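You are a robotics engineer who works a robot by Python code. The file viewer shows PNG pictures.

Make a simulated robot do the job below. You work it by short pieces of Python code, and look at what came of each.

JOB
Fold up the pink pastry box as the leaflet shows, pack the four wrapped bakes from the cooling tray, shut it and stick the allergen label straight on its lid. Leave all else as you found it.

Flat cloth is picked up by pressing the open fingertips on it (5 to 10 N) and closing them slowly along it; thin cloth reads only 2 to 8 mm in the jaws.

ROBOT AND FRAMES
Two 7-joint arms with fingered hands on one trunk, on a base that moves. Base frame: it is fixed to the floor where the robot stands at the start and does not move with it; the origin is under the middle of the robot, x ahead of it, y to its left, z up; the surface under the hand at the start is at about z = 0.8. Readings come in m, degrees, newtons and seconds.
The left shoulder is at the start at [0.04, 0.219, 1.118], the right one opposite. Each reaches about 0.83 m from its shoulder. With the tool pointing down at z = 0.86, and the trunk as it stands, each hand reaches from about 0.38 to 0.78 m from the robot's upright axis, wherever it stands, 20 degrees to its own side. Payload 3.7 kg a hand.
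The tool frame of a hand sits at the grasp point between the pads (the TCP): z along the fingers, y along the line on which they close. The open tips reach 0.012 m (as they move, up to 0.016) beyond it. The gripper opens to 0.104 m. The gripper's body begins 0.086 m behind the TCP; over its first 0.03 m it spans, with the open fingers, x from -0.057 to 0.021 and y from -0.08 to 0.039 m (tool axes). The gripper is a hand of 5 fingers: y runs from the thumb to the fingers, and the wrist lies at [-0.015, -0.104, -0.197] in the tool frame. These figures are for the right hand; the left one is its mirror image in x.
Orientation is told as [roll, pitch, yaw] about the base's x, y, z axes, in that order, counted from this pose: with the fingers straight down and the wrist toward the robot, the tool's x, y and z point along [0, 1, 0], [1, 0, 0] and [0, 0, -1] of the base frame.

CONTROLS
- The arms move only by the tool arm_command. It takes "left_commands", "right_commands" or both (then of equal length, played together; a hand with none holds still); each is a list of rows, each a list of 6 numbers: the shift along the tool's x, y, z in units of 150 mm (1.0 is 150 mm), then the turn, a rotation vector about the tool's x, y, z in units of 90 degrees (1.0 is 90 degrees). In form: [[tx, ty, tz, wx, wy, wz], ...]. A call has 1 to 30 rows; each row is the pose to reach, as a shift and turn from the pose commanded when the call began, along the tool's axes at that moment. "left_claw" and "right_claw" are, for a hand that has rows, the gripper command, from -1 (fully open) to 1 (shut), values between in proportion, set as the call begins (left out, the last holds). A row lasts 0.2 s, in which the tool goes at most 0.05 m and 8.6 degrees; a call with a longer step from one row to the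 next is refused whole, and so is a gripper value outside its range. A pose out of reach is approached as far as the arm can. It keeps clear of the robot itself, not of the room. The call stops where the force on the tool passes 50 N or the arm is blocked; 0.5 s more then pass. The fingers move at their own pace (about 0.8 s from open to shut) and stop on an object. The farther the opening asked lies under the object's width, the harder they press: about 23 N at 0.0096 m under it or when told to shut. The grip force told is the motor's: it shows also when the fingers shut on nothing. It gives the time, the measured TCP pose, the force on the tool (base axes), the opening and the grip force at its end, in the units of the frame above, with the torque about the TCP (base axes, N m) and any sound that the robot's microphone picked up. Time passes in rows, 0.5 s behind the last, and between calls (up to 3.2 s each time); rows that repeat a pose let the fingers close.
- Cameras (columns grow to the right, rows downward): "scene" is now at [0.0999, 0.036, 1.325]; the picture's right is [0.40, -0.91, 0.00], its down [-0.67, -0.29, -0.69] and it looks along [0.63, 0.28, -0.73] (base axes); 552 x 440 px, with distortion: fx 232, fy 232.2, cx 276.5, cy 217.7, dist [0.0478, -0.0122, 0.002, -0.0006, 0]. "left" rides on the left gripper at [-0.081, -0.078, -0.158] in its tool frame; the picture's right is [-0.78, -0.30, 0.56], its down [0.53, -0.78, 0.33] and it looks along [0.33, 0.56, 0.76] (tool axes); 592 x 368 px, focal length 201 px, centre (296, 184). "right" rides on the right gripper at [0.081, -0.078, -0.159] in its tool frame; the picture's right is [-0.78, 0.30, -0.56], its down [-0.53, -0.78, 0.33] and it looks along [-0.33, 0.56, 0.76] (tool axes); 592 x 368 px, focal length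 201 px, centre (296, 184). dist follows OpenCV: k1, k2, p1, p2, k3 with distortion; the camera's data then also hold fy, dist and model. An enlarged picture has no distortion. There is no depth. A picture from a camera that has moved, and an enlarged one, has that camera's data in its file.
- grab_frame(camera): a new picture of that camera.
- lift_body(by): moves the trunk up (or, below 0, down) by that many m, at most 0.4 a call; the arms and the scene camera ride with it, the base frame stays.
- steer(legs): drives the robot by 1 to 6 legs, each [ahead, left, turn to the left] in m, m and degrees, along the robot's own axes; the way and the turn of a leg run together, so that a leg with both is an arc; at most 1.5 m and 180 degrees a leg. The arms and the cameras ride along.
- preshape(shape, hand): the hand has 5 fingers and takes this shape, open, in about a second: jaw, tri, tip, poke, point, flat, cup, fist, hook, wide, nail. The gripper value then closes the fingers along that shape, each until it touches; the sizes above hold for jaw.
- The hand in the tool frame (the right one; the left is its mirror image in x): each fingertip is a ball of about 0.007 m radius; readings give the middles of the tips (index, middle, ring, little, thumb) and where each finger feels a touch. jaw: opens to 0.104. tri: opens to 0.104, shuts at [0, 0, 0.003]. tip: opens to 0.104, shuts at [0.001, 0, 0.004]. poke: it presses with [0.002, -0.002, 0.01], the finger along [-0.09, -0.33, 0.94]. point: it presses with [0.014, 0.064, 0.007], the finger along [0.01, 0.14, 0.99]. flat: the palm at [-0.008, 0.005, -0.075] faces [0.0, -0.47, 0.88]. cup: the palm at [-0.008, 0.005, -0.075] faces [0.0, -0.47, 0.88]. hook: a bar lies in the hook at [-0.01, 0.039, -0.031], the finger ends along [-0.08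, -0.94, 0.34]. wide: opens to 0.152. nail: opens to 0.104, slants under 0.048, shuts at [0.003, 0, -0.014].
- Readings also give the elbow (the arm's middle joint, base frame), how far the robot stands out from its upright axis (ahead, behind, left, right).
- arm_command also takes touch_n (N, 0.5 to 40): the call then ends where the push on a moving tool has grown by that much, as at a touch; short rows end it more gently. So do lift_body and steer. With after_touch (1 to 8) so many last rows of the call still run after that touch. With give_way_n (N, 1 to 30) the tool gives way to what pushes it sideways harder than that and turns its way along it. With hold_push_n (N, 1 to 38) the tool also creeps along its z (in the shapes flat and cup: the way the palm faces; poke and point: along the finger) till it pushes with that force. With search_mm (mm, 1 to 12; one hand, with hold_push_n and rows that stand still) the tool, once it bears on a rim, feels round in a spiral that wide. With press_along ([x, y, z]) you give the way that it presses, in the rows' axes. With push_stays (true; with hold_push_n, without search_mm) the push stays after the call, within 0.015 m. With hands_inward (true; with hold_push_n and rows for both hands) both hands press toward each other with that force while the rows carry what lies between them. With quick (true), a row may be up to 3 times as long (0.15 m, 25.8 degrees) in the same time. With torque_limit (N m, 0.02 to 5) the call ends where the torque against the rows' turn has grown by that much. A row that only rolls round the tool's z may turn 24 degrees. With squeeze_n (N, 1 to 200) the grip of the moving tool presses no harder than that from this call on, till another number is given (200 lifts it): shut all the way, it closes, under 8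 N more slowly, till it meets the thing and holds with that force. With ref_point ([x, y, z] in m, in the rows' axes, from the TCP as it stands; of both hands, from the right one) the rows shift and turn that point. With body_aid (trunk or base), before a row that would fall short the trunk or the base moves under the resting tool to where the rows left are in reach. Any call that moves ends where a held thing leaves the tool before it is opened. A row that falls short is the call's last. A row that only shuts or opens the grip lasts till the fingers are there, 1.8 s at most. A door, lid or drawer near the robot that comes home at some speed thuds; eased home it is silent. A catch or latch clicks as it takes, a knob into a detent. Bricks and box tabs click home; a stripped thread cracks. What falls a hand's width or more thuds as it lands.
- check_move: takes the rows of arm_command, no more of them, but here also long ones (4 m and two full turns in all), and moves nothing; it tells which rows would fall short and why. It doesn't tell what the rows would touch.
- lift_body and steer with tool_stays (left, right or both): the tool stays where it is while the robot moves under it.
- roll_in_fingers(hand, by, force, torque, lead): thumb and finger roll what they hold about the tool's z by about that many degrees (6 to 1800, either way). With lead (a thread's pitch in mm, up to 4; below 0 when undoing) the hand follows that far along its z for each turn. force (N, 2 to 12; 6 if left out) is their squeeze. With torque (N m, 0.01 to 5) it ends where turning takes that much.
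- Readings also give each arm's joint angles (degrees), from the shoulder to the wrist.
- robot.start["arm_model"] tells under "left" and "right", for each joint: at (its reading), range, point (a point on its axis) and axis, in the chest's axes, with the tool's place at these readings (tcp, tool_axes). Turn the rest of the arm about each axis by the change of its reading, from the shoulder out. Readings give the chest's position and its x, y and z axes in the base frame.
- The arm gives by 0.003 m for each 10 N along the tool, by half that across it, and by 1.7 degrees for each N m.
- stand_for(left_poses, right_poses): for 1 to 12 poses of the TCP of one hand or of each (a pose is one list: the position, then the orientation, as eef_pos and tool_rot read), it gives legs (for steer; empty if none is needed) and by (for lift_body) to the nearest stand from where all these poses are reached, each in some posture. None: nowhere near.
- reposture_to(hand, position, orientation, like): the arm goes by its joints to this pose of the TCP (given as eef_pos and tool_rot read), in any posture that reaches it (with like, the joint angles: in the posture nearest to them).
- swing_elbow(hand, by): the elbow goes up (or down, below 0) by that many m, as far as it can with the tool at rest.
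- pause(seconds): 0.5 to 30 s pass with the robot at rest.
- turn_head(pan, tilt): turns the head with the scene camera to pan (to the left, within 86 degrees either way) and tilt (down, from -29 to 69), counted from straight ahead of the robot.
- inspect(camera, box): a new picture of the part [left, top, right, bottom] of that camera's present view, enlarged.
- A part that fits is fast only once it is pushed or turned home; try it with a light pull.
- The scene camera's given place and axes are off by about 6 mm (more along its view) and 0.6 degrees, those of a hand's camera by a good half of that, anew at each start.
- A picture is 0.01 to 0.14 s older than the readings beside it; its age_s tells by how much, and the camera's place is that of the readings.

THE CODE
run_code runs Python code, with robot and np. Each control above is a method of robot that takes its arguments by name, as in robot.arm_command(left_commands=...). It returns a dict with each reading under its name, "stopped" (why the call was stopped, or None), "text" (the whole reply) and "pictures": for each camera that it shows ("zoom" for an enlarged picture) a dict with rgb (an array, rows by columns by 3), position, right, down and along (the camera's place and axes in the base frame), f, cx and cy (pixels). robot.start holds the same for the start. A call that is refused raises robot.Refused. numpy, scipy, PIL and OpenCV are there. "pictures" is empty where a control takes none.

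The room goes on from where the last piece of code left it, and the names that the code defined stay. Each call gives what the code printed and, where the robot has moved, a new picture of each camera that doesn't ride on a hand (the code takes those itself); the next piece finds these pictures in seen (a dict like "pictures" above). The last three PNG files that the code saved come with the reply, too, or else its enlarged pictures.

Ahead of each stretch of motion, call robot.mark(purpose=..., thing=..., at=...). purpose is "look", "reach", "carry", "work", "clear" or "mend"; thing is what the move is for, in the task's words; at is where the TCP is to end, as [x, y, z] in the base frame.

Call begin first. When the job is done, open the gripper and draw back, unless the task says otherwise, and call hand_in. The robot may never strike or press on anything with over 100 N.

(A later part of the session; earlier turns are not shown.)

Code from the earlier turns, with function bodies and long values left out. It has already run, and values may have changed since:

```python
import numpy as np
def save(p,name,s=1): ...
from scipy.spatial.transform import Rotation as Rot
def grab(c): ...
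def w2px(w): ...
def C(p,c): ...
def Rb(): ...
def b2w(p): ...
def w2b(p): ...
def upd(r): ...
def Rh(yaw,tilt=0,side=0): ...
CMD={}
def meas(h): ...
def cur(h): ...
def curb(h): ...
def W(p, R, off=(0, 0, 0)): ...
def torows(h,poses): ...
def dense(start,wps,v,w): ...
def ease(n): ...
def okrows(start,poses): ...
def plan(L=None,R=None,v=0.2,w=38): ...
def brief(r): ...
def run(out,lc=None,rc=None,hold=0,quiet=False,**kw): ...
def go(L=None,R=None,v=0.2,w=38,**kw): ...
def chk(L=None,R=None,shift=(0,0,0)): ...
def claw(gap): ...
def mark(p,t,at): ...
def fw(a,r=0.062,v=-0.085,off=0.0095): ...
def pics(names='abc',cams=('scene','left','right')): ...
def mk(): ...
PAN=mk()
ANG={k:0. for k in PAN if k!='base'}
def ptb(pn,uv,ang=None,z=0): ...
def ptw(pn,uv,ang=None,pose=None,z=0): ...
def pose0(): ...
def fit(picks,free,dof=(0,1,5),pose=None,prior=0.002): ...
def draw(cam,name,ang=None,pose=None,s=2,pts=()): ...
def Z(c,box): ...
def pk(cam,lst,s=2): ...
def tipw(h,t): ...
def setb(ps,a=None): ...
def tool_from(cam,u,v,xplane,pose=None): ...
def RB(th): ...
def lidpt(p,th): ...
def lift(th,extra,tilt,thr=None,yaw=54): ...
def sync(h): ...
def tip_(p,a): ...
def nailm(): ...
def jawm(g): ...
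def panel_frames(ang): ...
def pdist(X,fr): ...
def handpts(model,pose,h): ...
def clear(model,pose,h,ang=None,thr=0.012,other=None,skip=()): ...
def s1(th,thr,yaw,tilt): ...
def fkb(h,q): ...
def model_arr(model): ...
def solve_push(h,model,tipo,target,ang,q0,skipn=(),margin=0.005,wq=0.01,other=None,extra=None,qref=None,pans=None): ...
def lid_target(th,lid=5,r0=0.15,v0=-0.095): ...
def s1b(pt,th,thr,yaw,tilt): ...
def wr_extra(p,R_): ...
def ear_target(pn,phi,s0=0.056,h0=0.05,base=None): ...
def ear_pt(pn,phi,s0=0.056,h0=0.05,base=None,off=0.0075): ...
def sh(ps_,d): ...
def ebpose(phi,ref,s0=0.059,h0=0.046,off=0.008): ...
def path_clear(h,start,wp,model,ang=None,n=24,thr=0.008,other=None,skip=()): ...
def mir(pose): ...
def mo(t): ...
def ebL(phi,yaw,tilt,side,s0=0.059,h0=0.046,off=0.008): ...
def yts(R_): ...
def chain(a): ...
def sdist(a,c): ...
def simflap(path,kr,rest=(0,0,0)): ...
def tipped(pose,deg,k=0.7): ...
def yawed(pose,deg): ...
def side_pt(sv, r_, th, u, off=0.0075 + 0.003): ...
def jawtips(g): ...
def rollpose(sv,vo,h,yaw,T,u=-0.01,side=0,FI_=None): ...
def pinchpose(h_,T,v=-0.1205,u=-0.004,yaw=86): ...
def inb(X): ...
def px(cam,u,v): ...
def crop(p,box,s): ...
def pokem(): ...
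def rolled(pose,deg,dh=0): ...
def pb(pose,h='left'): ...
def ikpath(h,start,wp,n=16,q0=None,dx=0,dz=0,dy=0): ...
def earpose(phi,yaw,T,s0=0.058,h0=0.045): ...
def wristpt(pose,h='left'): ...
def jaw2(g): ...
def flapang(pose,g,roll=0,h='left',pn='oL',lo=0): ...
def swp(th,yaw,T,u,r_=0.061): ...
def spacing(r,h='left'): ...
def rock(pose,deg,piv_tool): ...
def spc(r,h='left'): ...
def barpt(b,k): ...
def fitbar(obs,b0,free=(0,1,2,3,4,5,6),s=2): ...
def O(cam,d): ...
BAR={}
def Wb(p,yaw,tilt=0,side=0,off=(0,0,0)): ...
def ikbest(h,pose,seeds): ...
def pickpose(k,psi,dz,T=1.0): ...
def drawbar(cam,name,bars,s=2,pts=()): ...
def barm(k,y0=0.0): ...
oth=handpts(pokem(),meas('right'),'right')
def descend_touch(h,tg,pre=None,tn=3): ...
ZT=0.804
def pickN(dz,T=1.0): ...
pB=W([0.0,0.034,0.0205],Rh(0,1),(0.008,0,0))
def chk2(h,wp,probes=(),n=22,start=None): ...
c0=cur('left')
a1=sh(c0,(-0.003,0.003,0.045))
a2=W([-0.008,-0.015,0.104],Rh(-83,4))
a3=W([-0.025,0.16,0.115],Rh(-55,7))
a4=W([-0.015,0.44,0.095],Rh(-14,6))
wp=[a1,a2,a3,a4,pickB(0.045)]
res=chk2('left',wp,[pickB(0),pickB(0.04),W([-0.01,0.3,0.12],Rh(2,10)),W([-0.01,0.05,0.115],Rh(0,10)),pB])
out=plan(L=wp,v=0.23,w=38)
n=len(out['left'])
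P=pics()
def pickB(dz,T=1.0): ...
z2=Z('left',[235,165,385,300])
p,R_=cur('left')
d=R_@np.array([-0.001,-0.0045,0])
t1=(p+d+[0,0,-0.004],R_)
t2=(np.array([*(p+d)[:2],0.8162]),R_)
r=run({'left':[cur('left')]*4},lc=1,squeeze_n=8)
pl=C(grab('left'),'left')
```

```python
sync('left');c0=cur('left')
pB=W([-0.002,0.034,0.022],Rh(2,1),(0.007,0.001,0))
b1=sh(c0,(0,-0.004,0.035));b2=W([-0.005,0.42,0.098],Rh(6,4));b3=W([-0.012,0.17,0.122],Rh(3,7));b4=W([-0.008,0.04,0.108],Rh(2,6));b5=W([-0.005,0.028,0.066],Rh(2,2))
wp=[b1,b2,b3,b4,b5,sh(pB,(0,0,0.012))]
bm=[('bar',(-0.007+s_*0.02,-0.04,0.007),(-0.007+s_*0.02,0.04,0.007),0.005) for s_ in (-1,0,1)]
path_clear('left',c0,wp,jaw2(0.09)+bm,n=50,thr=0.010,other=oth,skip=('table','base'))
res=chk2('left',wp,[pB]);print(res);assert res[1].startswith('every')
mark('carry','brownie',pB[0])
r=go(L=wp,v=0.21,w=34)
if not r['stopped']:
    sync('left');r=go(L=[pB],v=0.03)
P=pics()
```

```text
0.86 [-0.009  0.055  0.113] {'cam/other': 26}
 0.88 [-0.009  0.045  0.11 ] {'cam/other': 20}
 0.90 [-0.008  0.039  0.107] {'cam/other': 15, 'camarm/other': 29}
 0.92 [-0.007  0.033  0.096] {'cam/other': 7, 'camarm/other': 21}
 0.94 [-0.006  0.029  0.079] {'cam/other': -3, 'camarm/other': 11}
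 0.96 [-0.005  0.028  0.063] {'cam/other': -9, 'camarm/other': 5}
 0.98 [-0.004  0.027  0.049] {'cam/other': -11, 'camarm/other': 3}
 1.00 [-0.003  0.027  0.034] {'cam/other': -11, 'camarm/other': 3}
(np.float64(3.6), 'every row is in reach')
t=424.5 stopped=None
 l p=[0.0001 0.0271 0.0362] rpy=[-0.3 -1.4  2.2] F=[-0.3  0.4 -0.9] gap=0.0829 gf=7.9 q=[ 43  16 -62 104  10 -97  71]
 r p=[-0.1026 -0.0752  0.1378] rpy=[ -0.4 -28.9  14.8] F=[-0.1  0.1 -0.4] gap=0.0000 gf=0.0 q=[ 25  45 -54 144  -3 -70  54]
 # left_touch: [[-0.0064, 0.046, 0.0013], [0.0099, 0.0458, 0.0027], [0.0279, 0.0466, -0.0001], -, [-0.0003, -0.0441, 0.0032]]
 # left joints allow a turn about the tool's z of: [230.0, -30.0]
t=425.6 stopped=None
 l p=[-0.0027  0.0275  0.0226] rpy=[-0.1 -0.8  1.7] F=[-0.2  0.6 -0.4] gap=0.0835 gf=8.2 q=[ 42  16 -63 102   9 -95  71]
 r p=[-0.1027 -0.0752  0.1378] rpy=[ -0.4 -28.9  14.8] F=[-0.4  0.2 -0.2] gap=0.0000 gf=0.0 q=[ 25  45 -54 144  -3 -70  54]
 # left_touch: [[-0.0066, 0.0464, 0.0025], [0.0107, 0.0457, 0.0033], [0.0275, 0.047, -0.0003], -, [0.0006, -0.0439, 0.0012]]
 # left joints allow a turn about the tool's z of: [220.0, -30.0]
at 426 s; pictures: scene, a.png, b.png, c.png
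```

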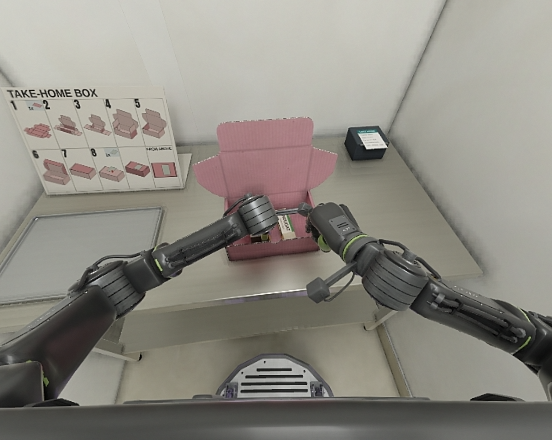

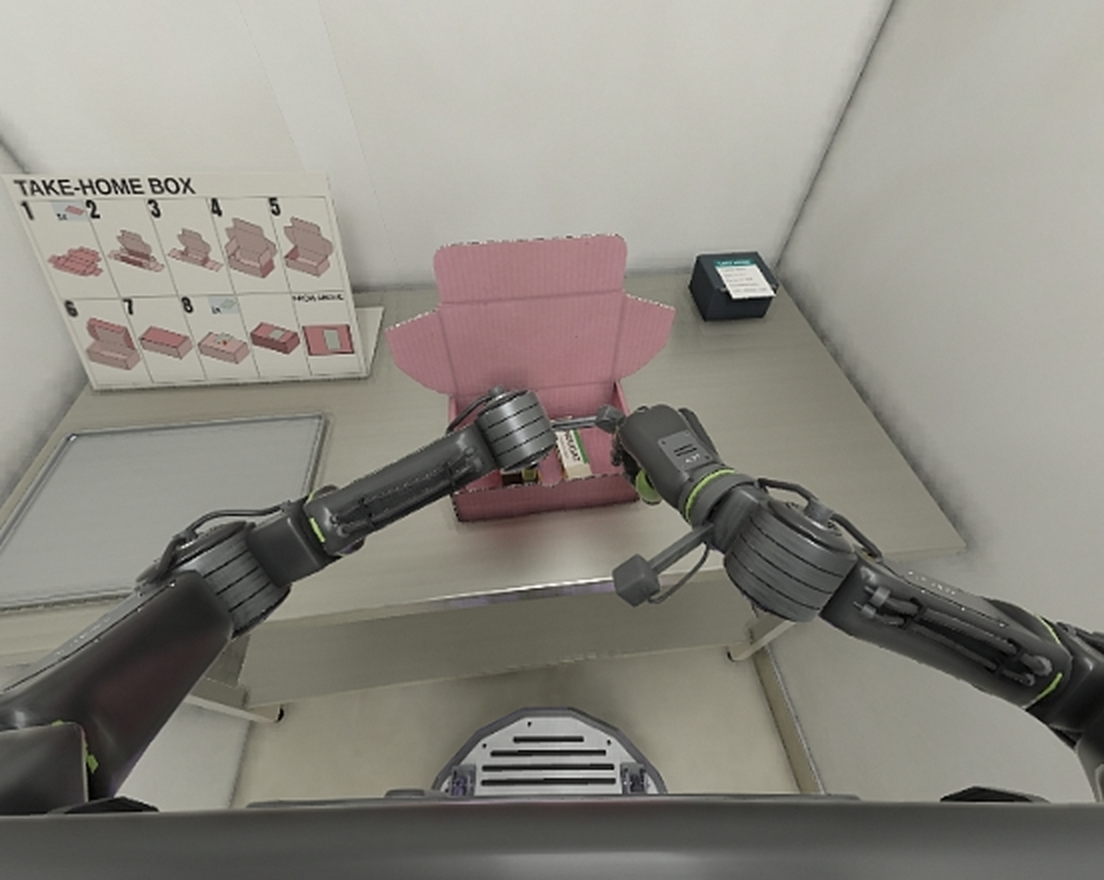

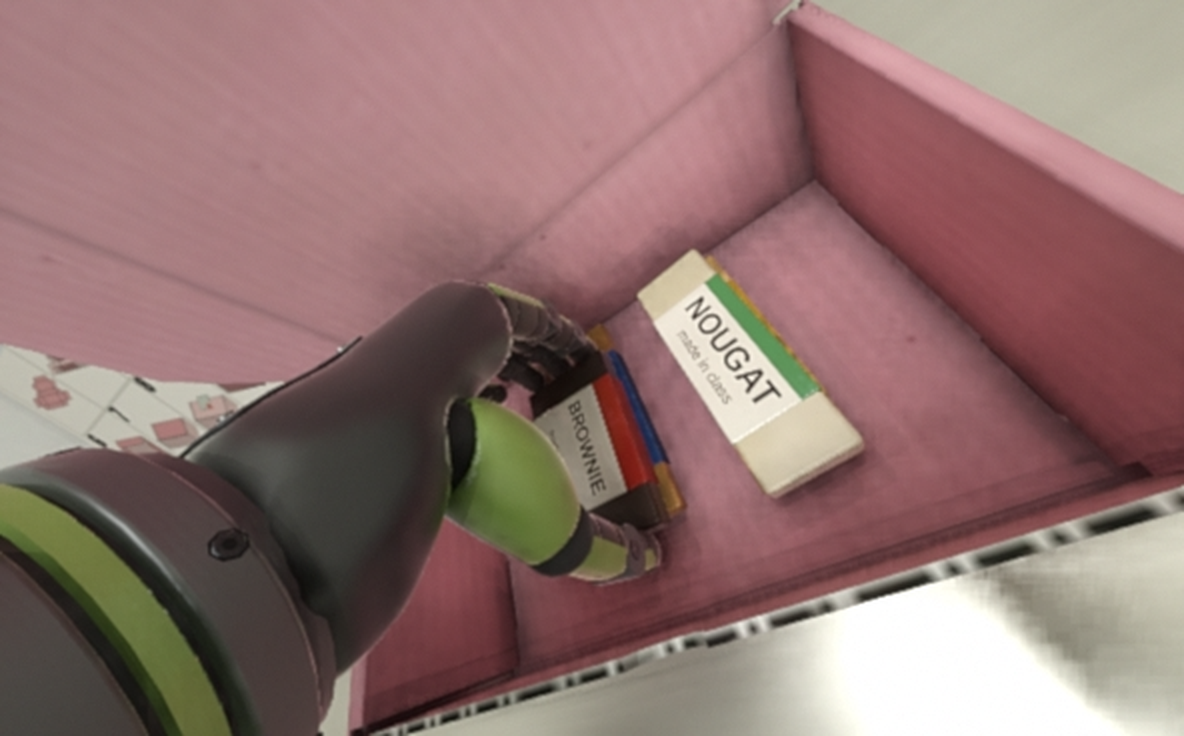

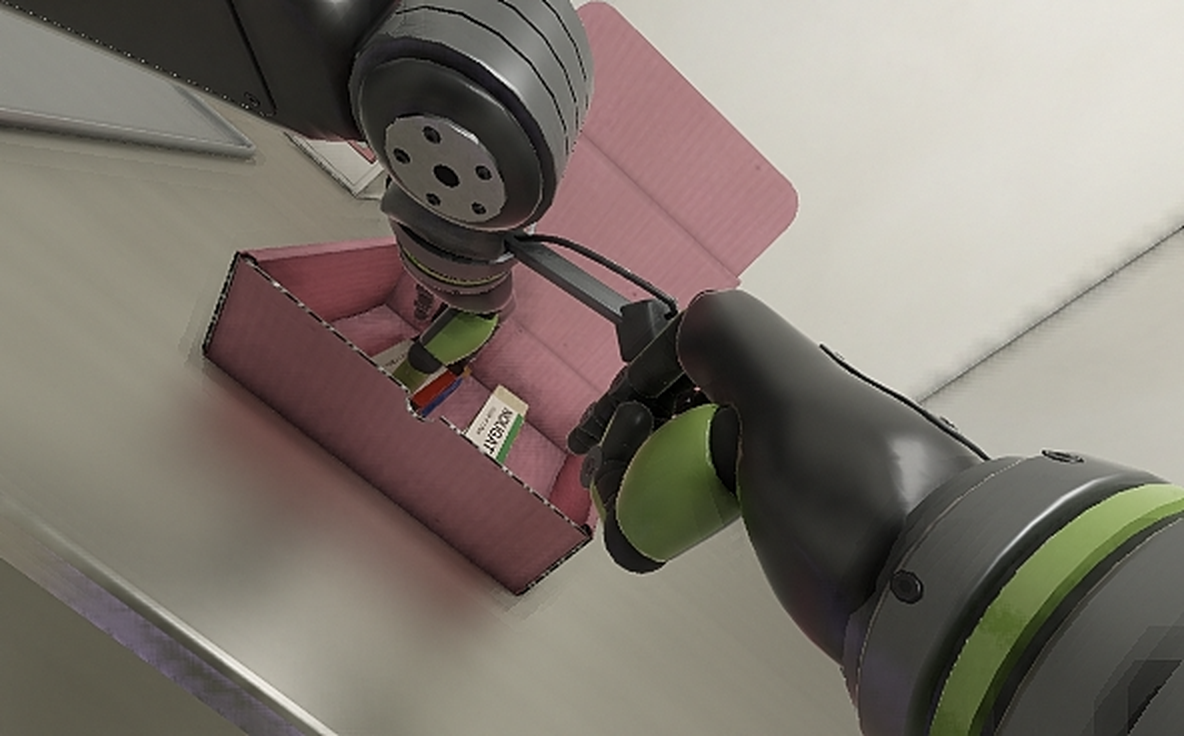

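```python
MID=np.array([-0.011,0.059,0.004])   # middle fingertip, right hand, open jaw
def Rshake(sv,phi,pitch=0):
    f=np.radians(phi);z=np.array([np.sin(f),-sv*np.cos(f),0]);y=np.array([np.cos(f),sv*np.sin(f),0]);R_=np.stack([np.cross(y,z),y,z],1)
    return R_@Rot.from_euler('y',sv*pitch,degrees=True).as_matrix()
def wingpose(sv,w,phi,pitch=10,d=0.055,s=0.078,off=0.0,ang=None,g=0.104):
    pn='wL' if sv>0 else 'wR';a={**ANG,**(ang or {}),pn:w}
    X=ptb(pn,(0.157+s,sv*(0.1125+d)),a,z=-0.003-0.007-off)
    return W(X,Rshake(sv,phi,pitch),np.array([0.011*sv,g/2+0.007,0.004]))
def spinepose(sv,dh,u=-0.005,T=35,yaw=90): return W([u,sv*0.122,0.0815+0.007+dh],Rh(-sv*yaw,T),MID*[-sv,1,1])
print(Rshake(1,0,10).round(2),Rshake(-1,0,10).round(2))
for sv,h in ((-1,'right'),(1,'left')):
    pn='wL' if sv>0 else 'wR'
    q=[30,30,-20,90,-60*sv,-40,30*sv]
    for w,phi in [(0,6),(30,8),(60,12),(90,18),(115,24),(135,28)]:
        p_=wingpose(sv,w,phi)
        print(h,w,w2b(p_[0]).round(3),clear(jaw2(0.104),p_,h,{pn:w},thr=0.01))
    for w,phi in [(0,6),(135,28)]:
        for o in ikbest(h,wingpose(sv,w,phi),[[20,30,-20,90,0,-40,0],[20,30,-20,90,60,-40,-60],[20,30,-20,90,-60,-40,60],[20,30,-20,90,-60,40,60],[20,30,-20,90,60,40,-60]]): print('   ',w,o)
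    p_=spinepose(sv,0);print('spine',pb(p_),clear(jaw2(0.104),p_,h,{pn:93},thr=0.012))
    for o in ikbest(h,p_,[[45,20,-40,70,90,-70,-60],[45,20,-40,70,-60,70,90]]): print('   ',o)
```

```text
[[ 0.    1.    0.  ]
 [ 0.17  0.   -0.98]
 [-0.98  0.   -0.17]] [[ 0.    1.    0.  ]
 [ 0.17  0.    0.98]
 [ 0.98  0.   -0.17]]
right 0 [ 0.029 -0.163  0.166] {'ixD/wR': -1, 'miD/wR': -1, 'riD/wR': -1, 'liD/wR': 9}
right 30 [ 0.    -0.158  0.166] {'ixD/wR': -2, 'miD/wR': -1, 'riD/wR': 2}
right 60 [-0.022 -0.137  0.167] {'ixD/wR': -3, 'miD/wR': -1, 'riD/wR': 4}
right 90 [-0.033 -0.105  0.167] {'ixD/wR': -4, 'miD/wR': -1, 'riD/wR': 6}
right 115 [-0.029 -0.075  0.167] {'ixD/wR': -4, 'miD/wR': -1, 'riD/wR': 6}
right 135 [-0.019 -0.054  0.167] {'ixD/wR': -4, 'miD/wR': -1, 'riD/wR': 5}
    0 (np.float64(0.0), [21, 13, 10, 89, 81, -71, 20], 35, [0.21, -0.0, 0.9])
    0 (np.float64(0.0), [21, 29, -8, 89, 98, -53, 21], 52, [0.21, -0.08, 0.93])
    0 (np.float64(0.0), [21, 32, -11, 89, 101, -50, 20], 54, [0.21, -0.09, 0.93])
    0 (np.float64(0.0), [43, 55, -58, 89, -25, 26, 170], 2, [0.25, -0.18, 1.04])
    0 (np.float64(0.0), [27, 44, -29, 89, 120, -37, 13], 44, [0.22, -0.14, 0.98])
    135 (np.float64(0.0), [-2, -1, -5, 121, 39, -46, 50], 22, [0.09, 0.06, 0.86])
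    135 (np.float64(0.0), [-1, -20, 8, 121, 41, -60, 30], 3, [0.08, 0.16, 0.88])
    135 (np.float64(0.0), [8, 31, -30, 121, 13, -29, 103], 22, [0.15, -0.09, 0.91])
    135 (np.float64(0.0), [10, 33, -32, 121, 10, -29, 108], 22, [0.16, -0.1, 0.91])
    135 (np.float64(0.0), [27, 47, -55, 121, 163, 30, -30], 1, [0.21, -0.15, 0.98])
spine (array([-0.016 , -0.1726,  0.0579]), array([90., 35., -0.])) {'ixD/eFR': 8, 'ixD/oR': 3, 'miD/oR': 3, 'riD/oR': 6, 'ixD/sR': 2, 'miD/sR': 2, 'riD/sR': 6, 'ixD/iR': 3, 'miD/iR': 3, 'riD/iR': 7}
    (np.float64(0.0), [43, 28, -27, 53, 109, -95, -93], 20, [0.3, -0.06, 0.98])
    (np.float64(0.0), [47, 33, -41, 53, -59, 89, 85], 25, [0.3, -0.08, 1.0])
left 0 [0.029 0.163 0.166] {'ixD/wL': -1, 'miD/wL': -1, 'riD/wL': -1, 'liD/wL': 9}
left 30 [0.    0.158 0.166] {'ixD/wL': -2, 'miD/wL': -1, 'riD/wL': 2}
left 60 [-0.022  0.137  0.167] {'ixD/wL': -3, 'miD/wL': -1, 'riD/wL': 4}
left 90 [-0.033  0.105  0.167] {'ixD/wL': -4, 'miD/wL': -1, 'riD/wL': 6}
left 115 [-0.029  0.075  0.167] {'ixD/wL': -4, 'miD/wL': -1, 'riD/wL': 6}
left 135 [-0.019  0.054  0.167] {'ixD/wL': -4, 'miD/wL': -1, 'riD/wL': 5}
    0 (np.float64(0.0), [4, 16, 11, 109, 75, -54, 34], 34, [0.05, 0.59, 0.88])
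    0 (np.float64(0.0), [3, 20, 8, 109, 77, -50, 35], 34, [0.04, 0.61, 0.89])
    0 (np.float64(0.0), [3, 40, -8, 109, 87, -29, 40], 34, [0.03, 0.7, 0.94])
    0 (np.float64(0.0), [23, 64, -45, 109, 9, 3, 135], 34, [0.06, 0.78, 1.05])
    0 (np.float64(0.0), [17, 61, -37, 109, 127, -5, 15], 34, [0.05, 0.77, 1.03])
    135 (np.float64(0.0), [-12, -17, -4, 128, 21, -42, 48], 6, [-0.01, 0.39, 0.88])
    135 (np.float64(0.0), [-12, -23, 0, 128, 24, -44, 40], 0, [-0.01, 0.36, 0.89])
    135 (np.float64(0.0), [-5, 14, -22, 128, -8, -38, 102], 15, [0.0, 0.56, 0.87])
    135 (np.float64(0.0), [-6, 12, -21, 128, -6, -37, 99], 15, [0.0, 0.55, 0.87])
    135 (np.float64(0.0), [9, 35, -42, 128, 154, 46, -40], 10, [0.06, 0.66, 0.92])
spine (array([-0.016 ,  0.1726,  0.0579]), array([-90.,  35.,   0.])) {'ixD/eFL': 8, 'ixD/oL': 3, 'miD/oL': 3, 'riD/oL': 6, 'ixD/sL': 2, 'miD/sL': 2, 'riD/sL': 6, 'ixD/iL': 3, 'miD/iL': 3, 'riD/iL': 7}
    (np.float64(0.0), [21, 37, -16, 83, 110, -77, -80], 38, [0.11, 0.69, 0.95])
    (np.float64(0.0), [27, 47, -33, 83, -56, 67, 95], 48, [0.11, 0.73, 0.99])
at 426 s; pictures: none, as the robot has not moved
```

```python
def slerp(Ra,Rb_,t): return Ra@Rot.from_rotvec(t*Rot.from_matrix(Ra.T@Rb_).as_rotvec()).as_matrix()
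def minclear(h,start,wp,model,ang=None,n=40,other=None,skip=()):
    T,f=dense(start,wp,0.2,38);res={}
    for s in np.linspace(0,1,n):
        for k,v in clear(model,f(s),h,ang,0.012,other,skip).items():
            if v<res.get(k,(99,0))[0]: res[k]=(v,round(s,2))
    return res
CMD.pop('right',None);sync('right');sync('left')
cl=cur('left');cr=cur('right')
Rw0=wingpose(-1,0,6,5,off=0.004);Rpre=sh(Rw0,(0.004,-0.04,0))
r1=(b2w([-0.085,-0.15,0.15]),slerp(cr[1],Rpre[1],0.35));r2=(b2w([-0.02,-0.215,0.165]),slerp(cr[1],Rpre[1],0.75))
print(pb(Rpre))
print(chk2('right',[r1,r2,Rpre],[Rw0]+[wingpose(-1,w,8,5) for w in (30,60,90,120,145)]))
print(minclear('right',cr,[r1,r2,Rpre],pokem()), clear(jaw2(0.104),Rpre,'right'))
l1=sh(cl,(-0.001,0.002,0.05));l2=W([-0.012,0.045,0.108],Rh(-6,8));l3=W([-0.025,0.125,0.118],Rh(-48,22));Lsp=spinepose(1,0.012)
l4=sh((Lsp[0],Rb()@Rh(-80,32)),(0,-0.003,0.02))
print(chk2('left',[l1,l2,l3,l4,Lsp],[spinepose(1,-0.004)]))
print(minclear('left',cl,[l1,l2,l3,l4,Lsp],jaw2(0.1),skip=('base',)))
print(minclear('left',cl,[l1,l2,l3],jaw2(0.1),other=handpts(pokem(),cr,'right'),skip=tuple(PAN)))
```

```text
(array([ 0.0367, -0.2043,  0.1656]), array([-6.,  0., 85.]))
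(np.float64(2.3), 'every row is in reach')
{} {}
(np.float64(2.8), 'every row is in reach')
{'thD/F': (11, np.float64(0.0)), 'ixD/B': (7, np.float64(0.0)), 'ixP/B': (7, np.float64(0.0)), 'miD/B': (8, np.float64(0.0)), 'miP/B': (8, np.float64(0.0)), 'riD/B': (8, np.float64(0.0)), 'riP/B': (8, np.float64(0.0)), 'liD/B': (9, np.float64(0.0)), 'liP/B': (9, np.float64(0.0)), 'liD/lid': (9, np.float64(0.03)), 'liP/lid': (9, np.float64(0.03)), 'ixD/lid': (8, np.float64(0.03)), 'ixP/lid': (8, np.float64(0.03)), 'miD/lid': (8, np.float64(0.03)), 'miP/lid': (8, np.float64(0.03)), 'riD/lid': (8, np.float64(0.03)), 'riP/lid': (8, np.float64(0.03)), 'thD/sL': (11, np.float64(0.41)), 'thD/iL': (11, np.float64(0.41)), 'thD/oL': (11, np.float64(0.44))}
{'cam/other': (-13, np.float64(0.0)), 'camarm/other': (1, np.float64(0.0))}
at 426 s; pictures: scene
```

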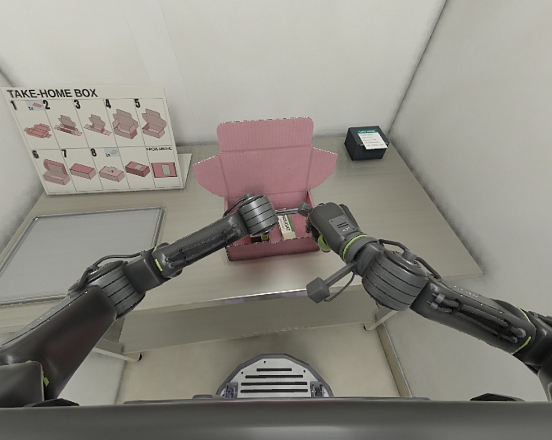

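```python
def both(Lr,Rr):
    n=max(len(Lr),len(Rr));return {'left':Lr+[Lr[-1]]*(n-len(Lr)),'right':Rr+[Rr[-1]]*(n-len(Rr))}
Lr=[sh(cl,(0,0,-0.001))]+plan(L=[l1,l2,l3,l4,Lsp],v=0.15,w=36)['left']
Rr=[cr]*6+plan(R=[r1,r2,Rpre],v=0.18,w=38)['right']
print(len(Lr),len(Rr))
mark('reach','left wall (hold down) and right lid wing of the pastry box',Rpre[0])
r=run(both(Lr,Rr),lc=claw(0.102),squeeze_n=200)
r=upd(robot.preshape(shape='jaw',hand='right'));CMD.pop('right',None)
print(sync('left'),sync('right'))
P=pics();draw(P['r'],'c.png');draw(P['l'],'b.png')
```

```text
17 18
t=431.1 stopped=None
 l p=[-0.0165  0.1731  0.0716] rpy=[ -0.2 -34.9 -89.8] F=[0.3 0.3 0. ] gap=0.1003 gf=0.1 q=[ 40  57 -55  87 141 -57 -91]
 r p=[ 0.0365 -0.2033  0.1661] rpy=[84.8 -0.3 -5.9] F=[-0.   0.3  0.6] gap=0.0000 gf=0.1 q=[ 23  35 -11  80 115 -52  11]
 # left joints allow a turn about the tool's z of: [120.0, -50.0]
 # right joints allow a turn about the tool's z of: [130.0, -70.0]
[ 0.0004  0.0001 -0.0006] [ 0.0016 -0.0009  0.0004]
at 433 s; pictures: scene, a.png, c.png, b.png
```

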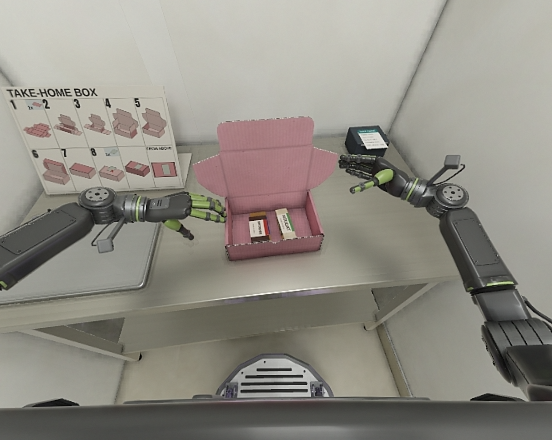

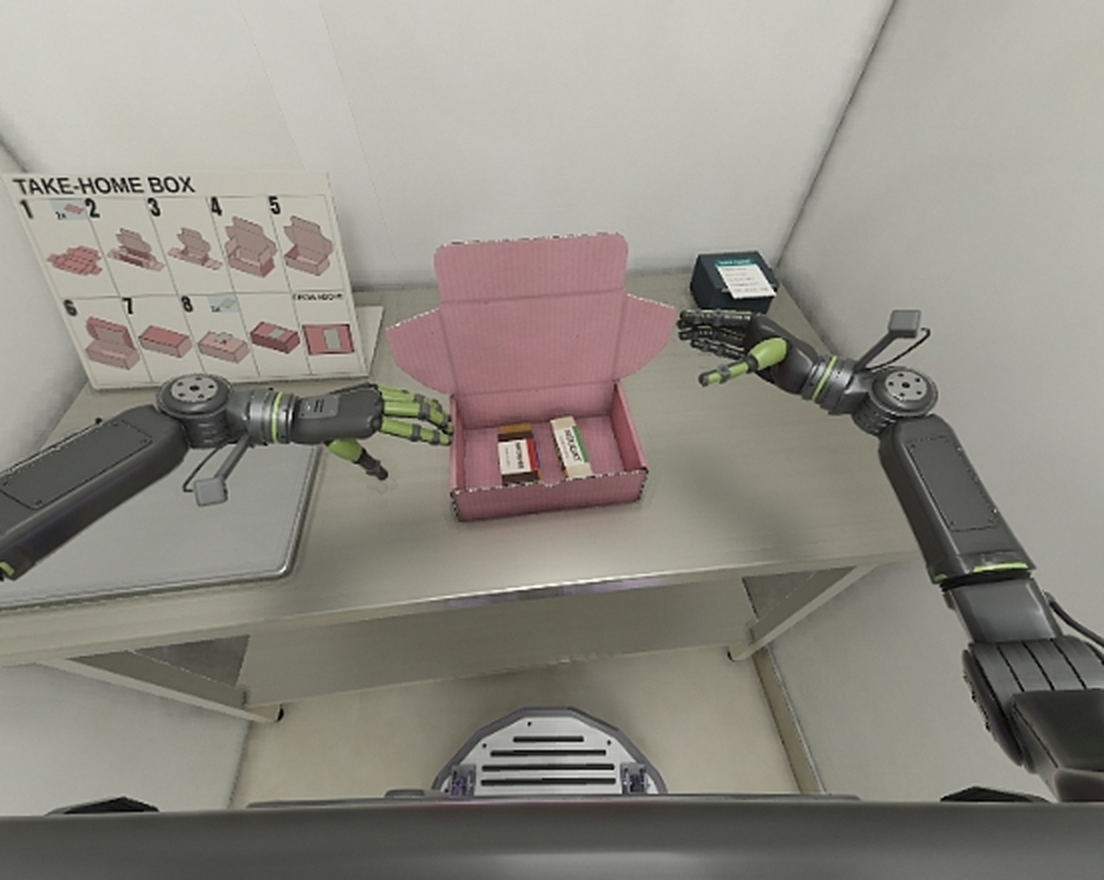

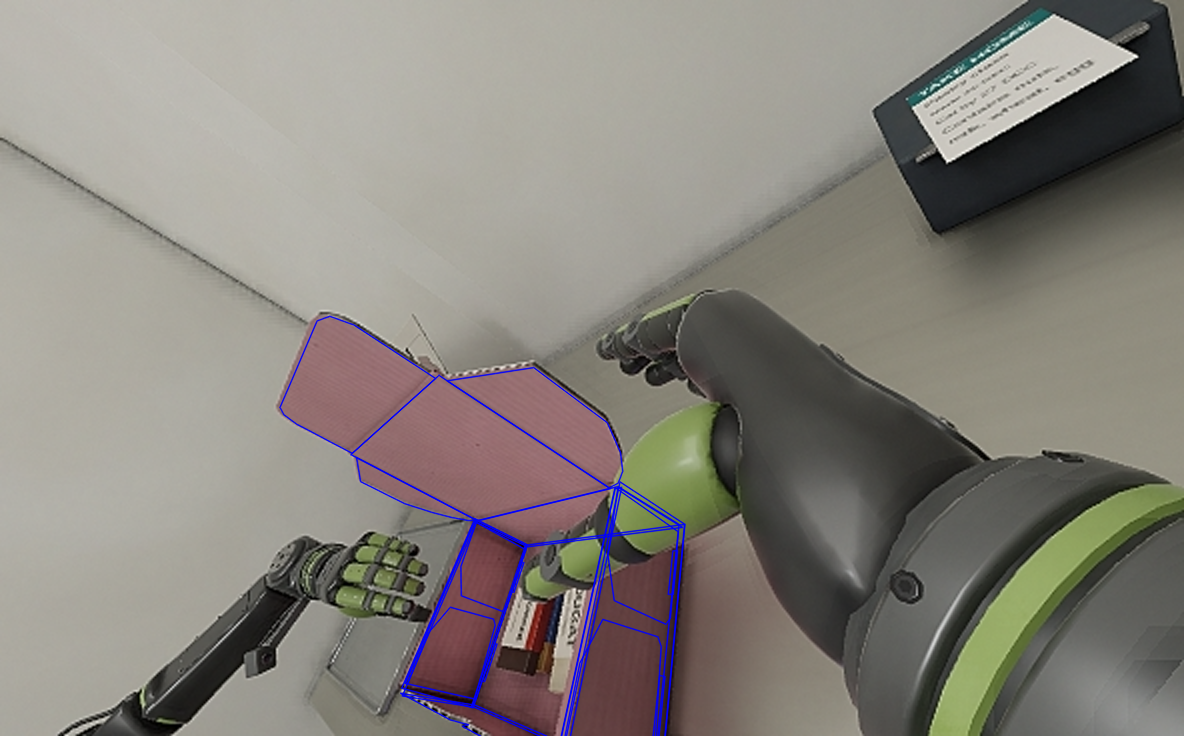

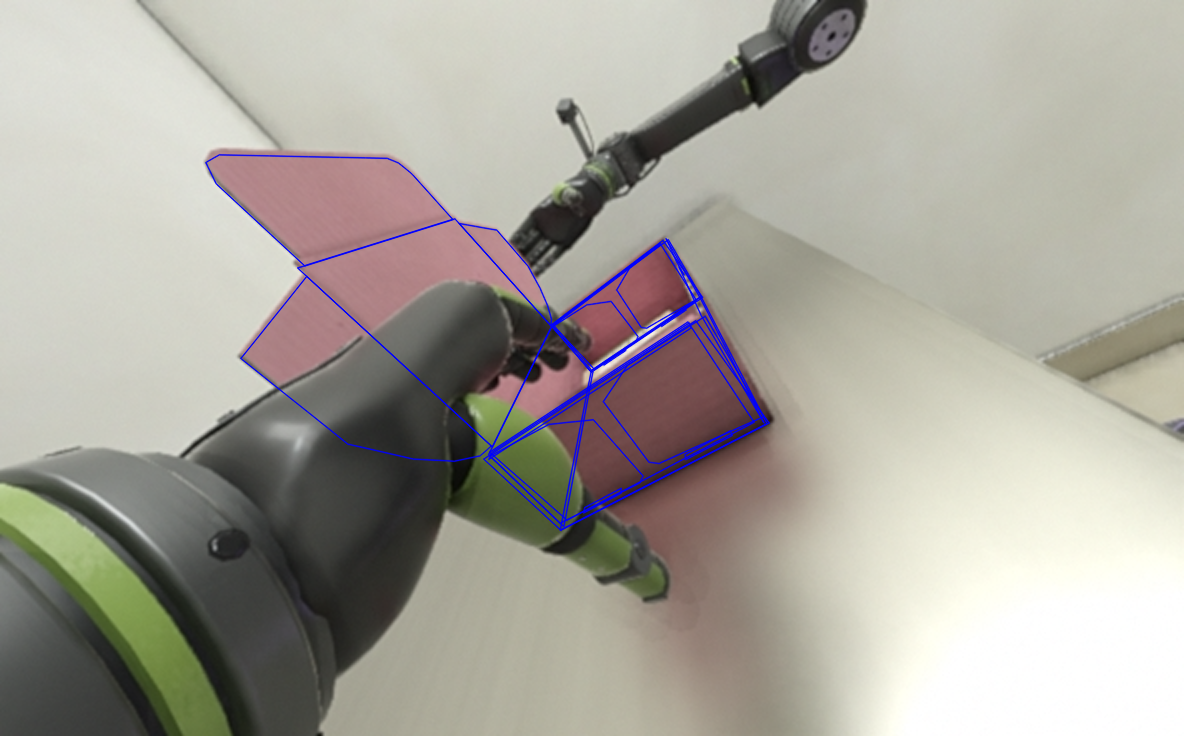

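```python
P=pics()
save(P['s'],'s.png',2); save(P['l'],'l.png',2); save(P['r'],'r.png',2)
```

```text
at 433 s; pictures: s.png, l.png, r.png
```

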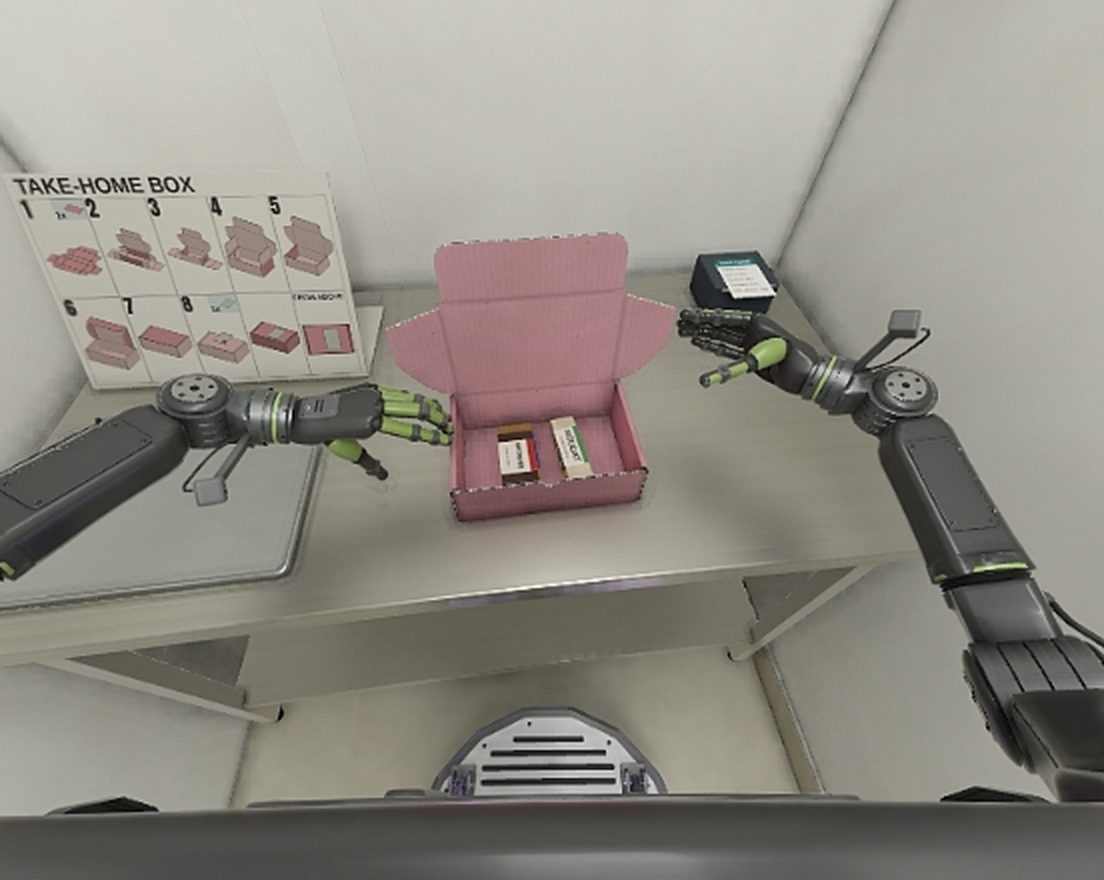

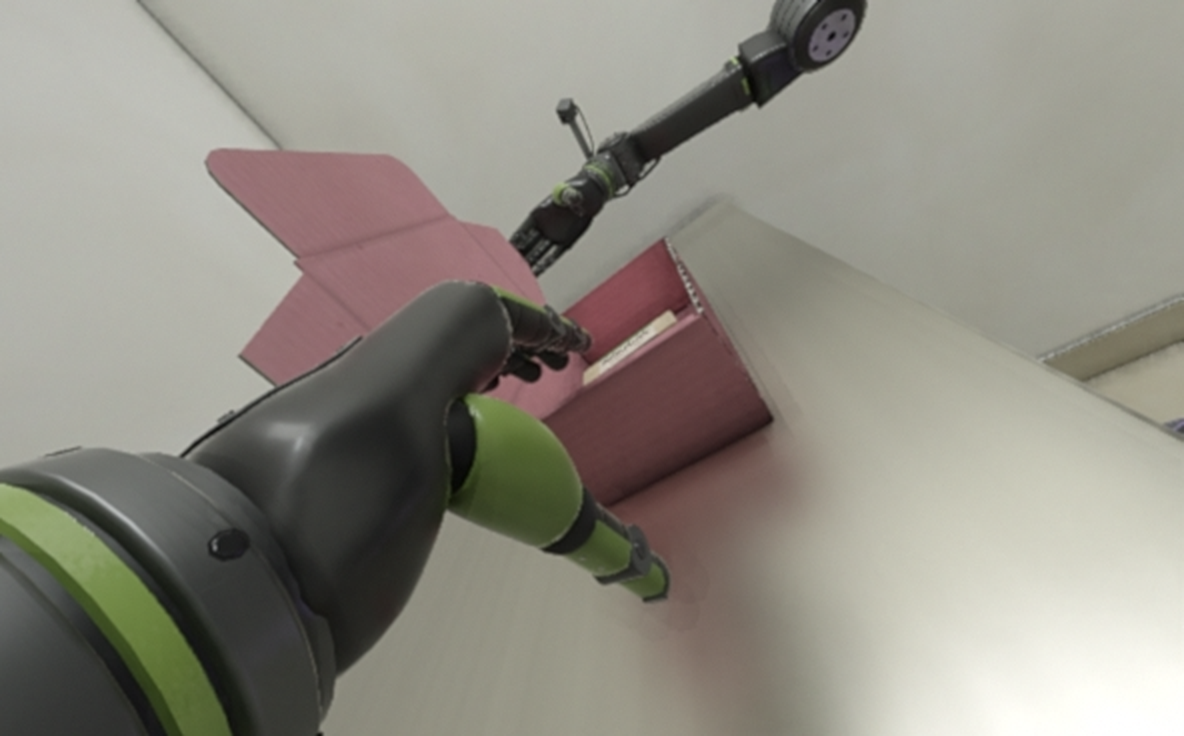

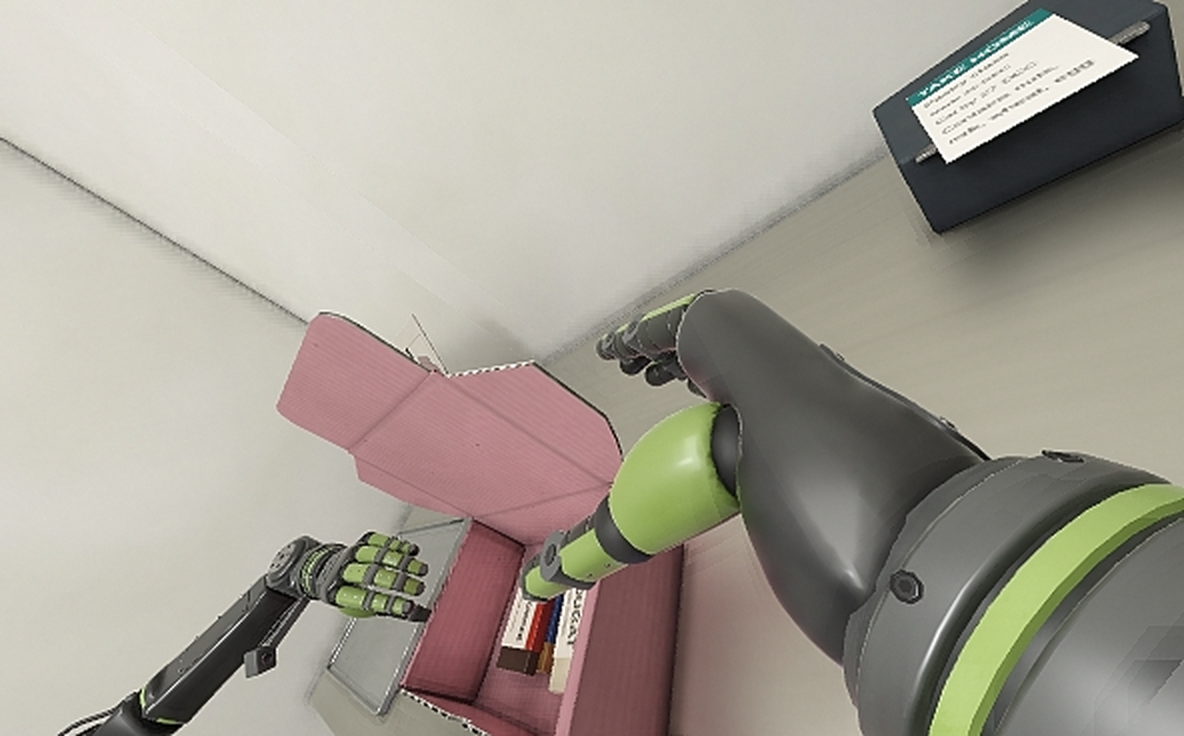

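```python
for k,v in PAN.items(): print(k,v)
LBr=Z('right',[432,0,592,125]); LBs=Z('scene',[335,115,400,165])
print(LBr['rgb'].shape,LBs['rgb'].shape)
LF2=Z('scene',[25,140,185,195])
save(LBr,'a.png',2); save(LBs,'b.png',2); save(LF2,'c.png',2)
```

```text
base (None, None, None, [(-0.079, -0.124), (0.079, -0.124), (0.079, 0.124), (-0.079, 0.124)])
F ('base', (-0.079, 0), (0, 1, 0), [(-0.079, -0.1205), (-0.157, -0.1205), (-0.157, -0.01), (-0.147, 0), (-0.157, 0.01), (-0.157, 0.1205), (-0.079, 0.1205)])
B ('base', (0.079, 0), (0, -1, 0), [(0.079, -0.1205), (0.157, -0.1205), (0.157, 0.1205), (0.079, 0.1205)])
lid ('B', (0.157, 0), (0, -1, 0), [(0.157, -0.1125), (0.31, -0.1125), (0.31, 0.1125), (0.157, 0.1125)])
tuck ('lid', (0.31, 0), (0, -1, 0), [(0.31, -0.107), (0.365, -0.107), (0.378, -0.1), (0.383, -0.087), (0.383, 0.087), (0.378, 0.1), (0.365, 0.107), (0.31, 0.107)])
eFL ('F', (0, 0.1205), (1, 0, 0), [(-0.082, 0.1205), (-0.082, 0.19), (-0.086, 0.195), (-0.139, 0.195), (-0.152, 0.17), (-0.155, 0.1205)])
eBL ('B', (0, 0.1205), (1, 0, 0), [(0.082, 0.1205), (0.082, 0.19), (0.086, 0.195), (0.139, 0.195), (0.152, 0.17), (0.155, 0.1205)])
oL ('base', (0, 0.124), (1, 0, 0), [(-0.08, 0.124), (-0.08, 0.202), (0.08, 0.202), (0.08, 0.124)])
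sL ('oL', (0, 0.202), (1, 0, 0), [(-0.076, 0.202), (-0.076, 0.209), (0.076, 0.209), (0.076, 0.202)])
iL ('sL', (0, 0.209), (1, 0, 0), [(-0.076, 0.209), (-0.073, 0.285), (0.073, 0.285), (0.076, 0.209)])
wL ('lid', (0, 0.1125), (1, 0, 0), [(0.158, 0.1125), (0.162, 0.127), (0.175, 0.145), (0.195, 0.163), (0.224, 0.181), (0.28, 0.181), (0.304, 0.1125)])
eFR ('F', (0, -0.1205), (-1, 0, 0), [(-0.082, -0.1205), (-0.082, -0.19), (-0.086, -0.195), (-0.139, -0.195), (-0.152, -0.17), (-0.155, -0.1205)])
eBR ('B', (0, -0.1205), (-1, 0, 0), [(0.082, -0.1205), (0.082, -0.19), (0.086, -0.195), (0.139, -0.195), (0.152, -0.17), (0.155, -0.1205)])
oR ('base', (0, -0.124), (-1, 0, 0), [(-0.08, -0.124), (-0.08, -0.202), (0.08, -0.202), (0.08, -0.124)])
sR ('oR', (0, -0.202), (-1, 0, 0), [(-0.076, -0.202), (-0.076, -0.209), (0.076, -0.209), (0.076, -0.202)])
iR ('sR', (0, -0.209), (-1, 0, 0), [(-0.076, -0.209), (-0.073, -0.285), (0.073, -0.285), (0.076, -0.209)])
wR ('lid', (0, -0.1125), (-1, 0, 0), [(0.158, -0.1125), (0.162, -0.127), (0.175, -0.145), (0.195, -0.163), (0.224, -0.181), (0.28, -0.181), (0.304, -0.1125)])
(368, 592, 3) (443, 552, 3)
at 433 s; pictures: a.png, b.png, c.png
```

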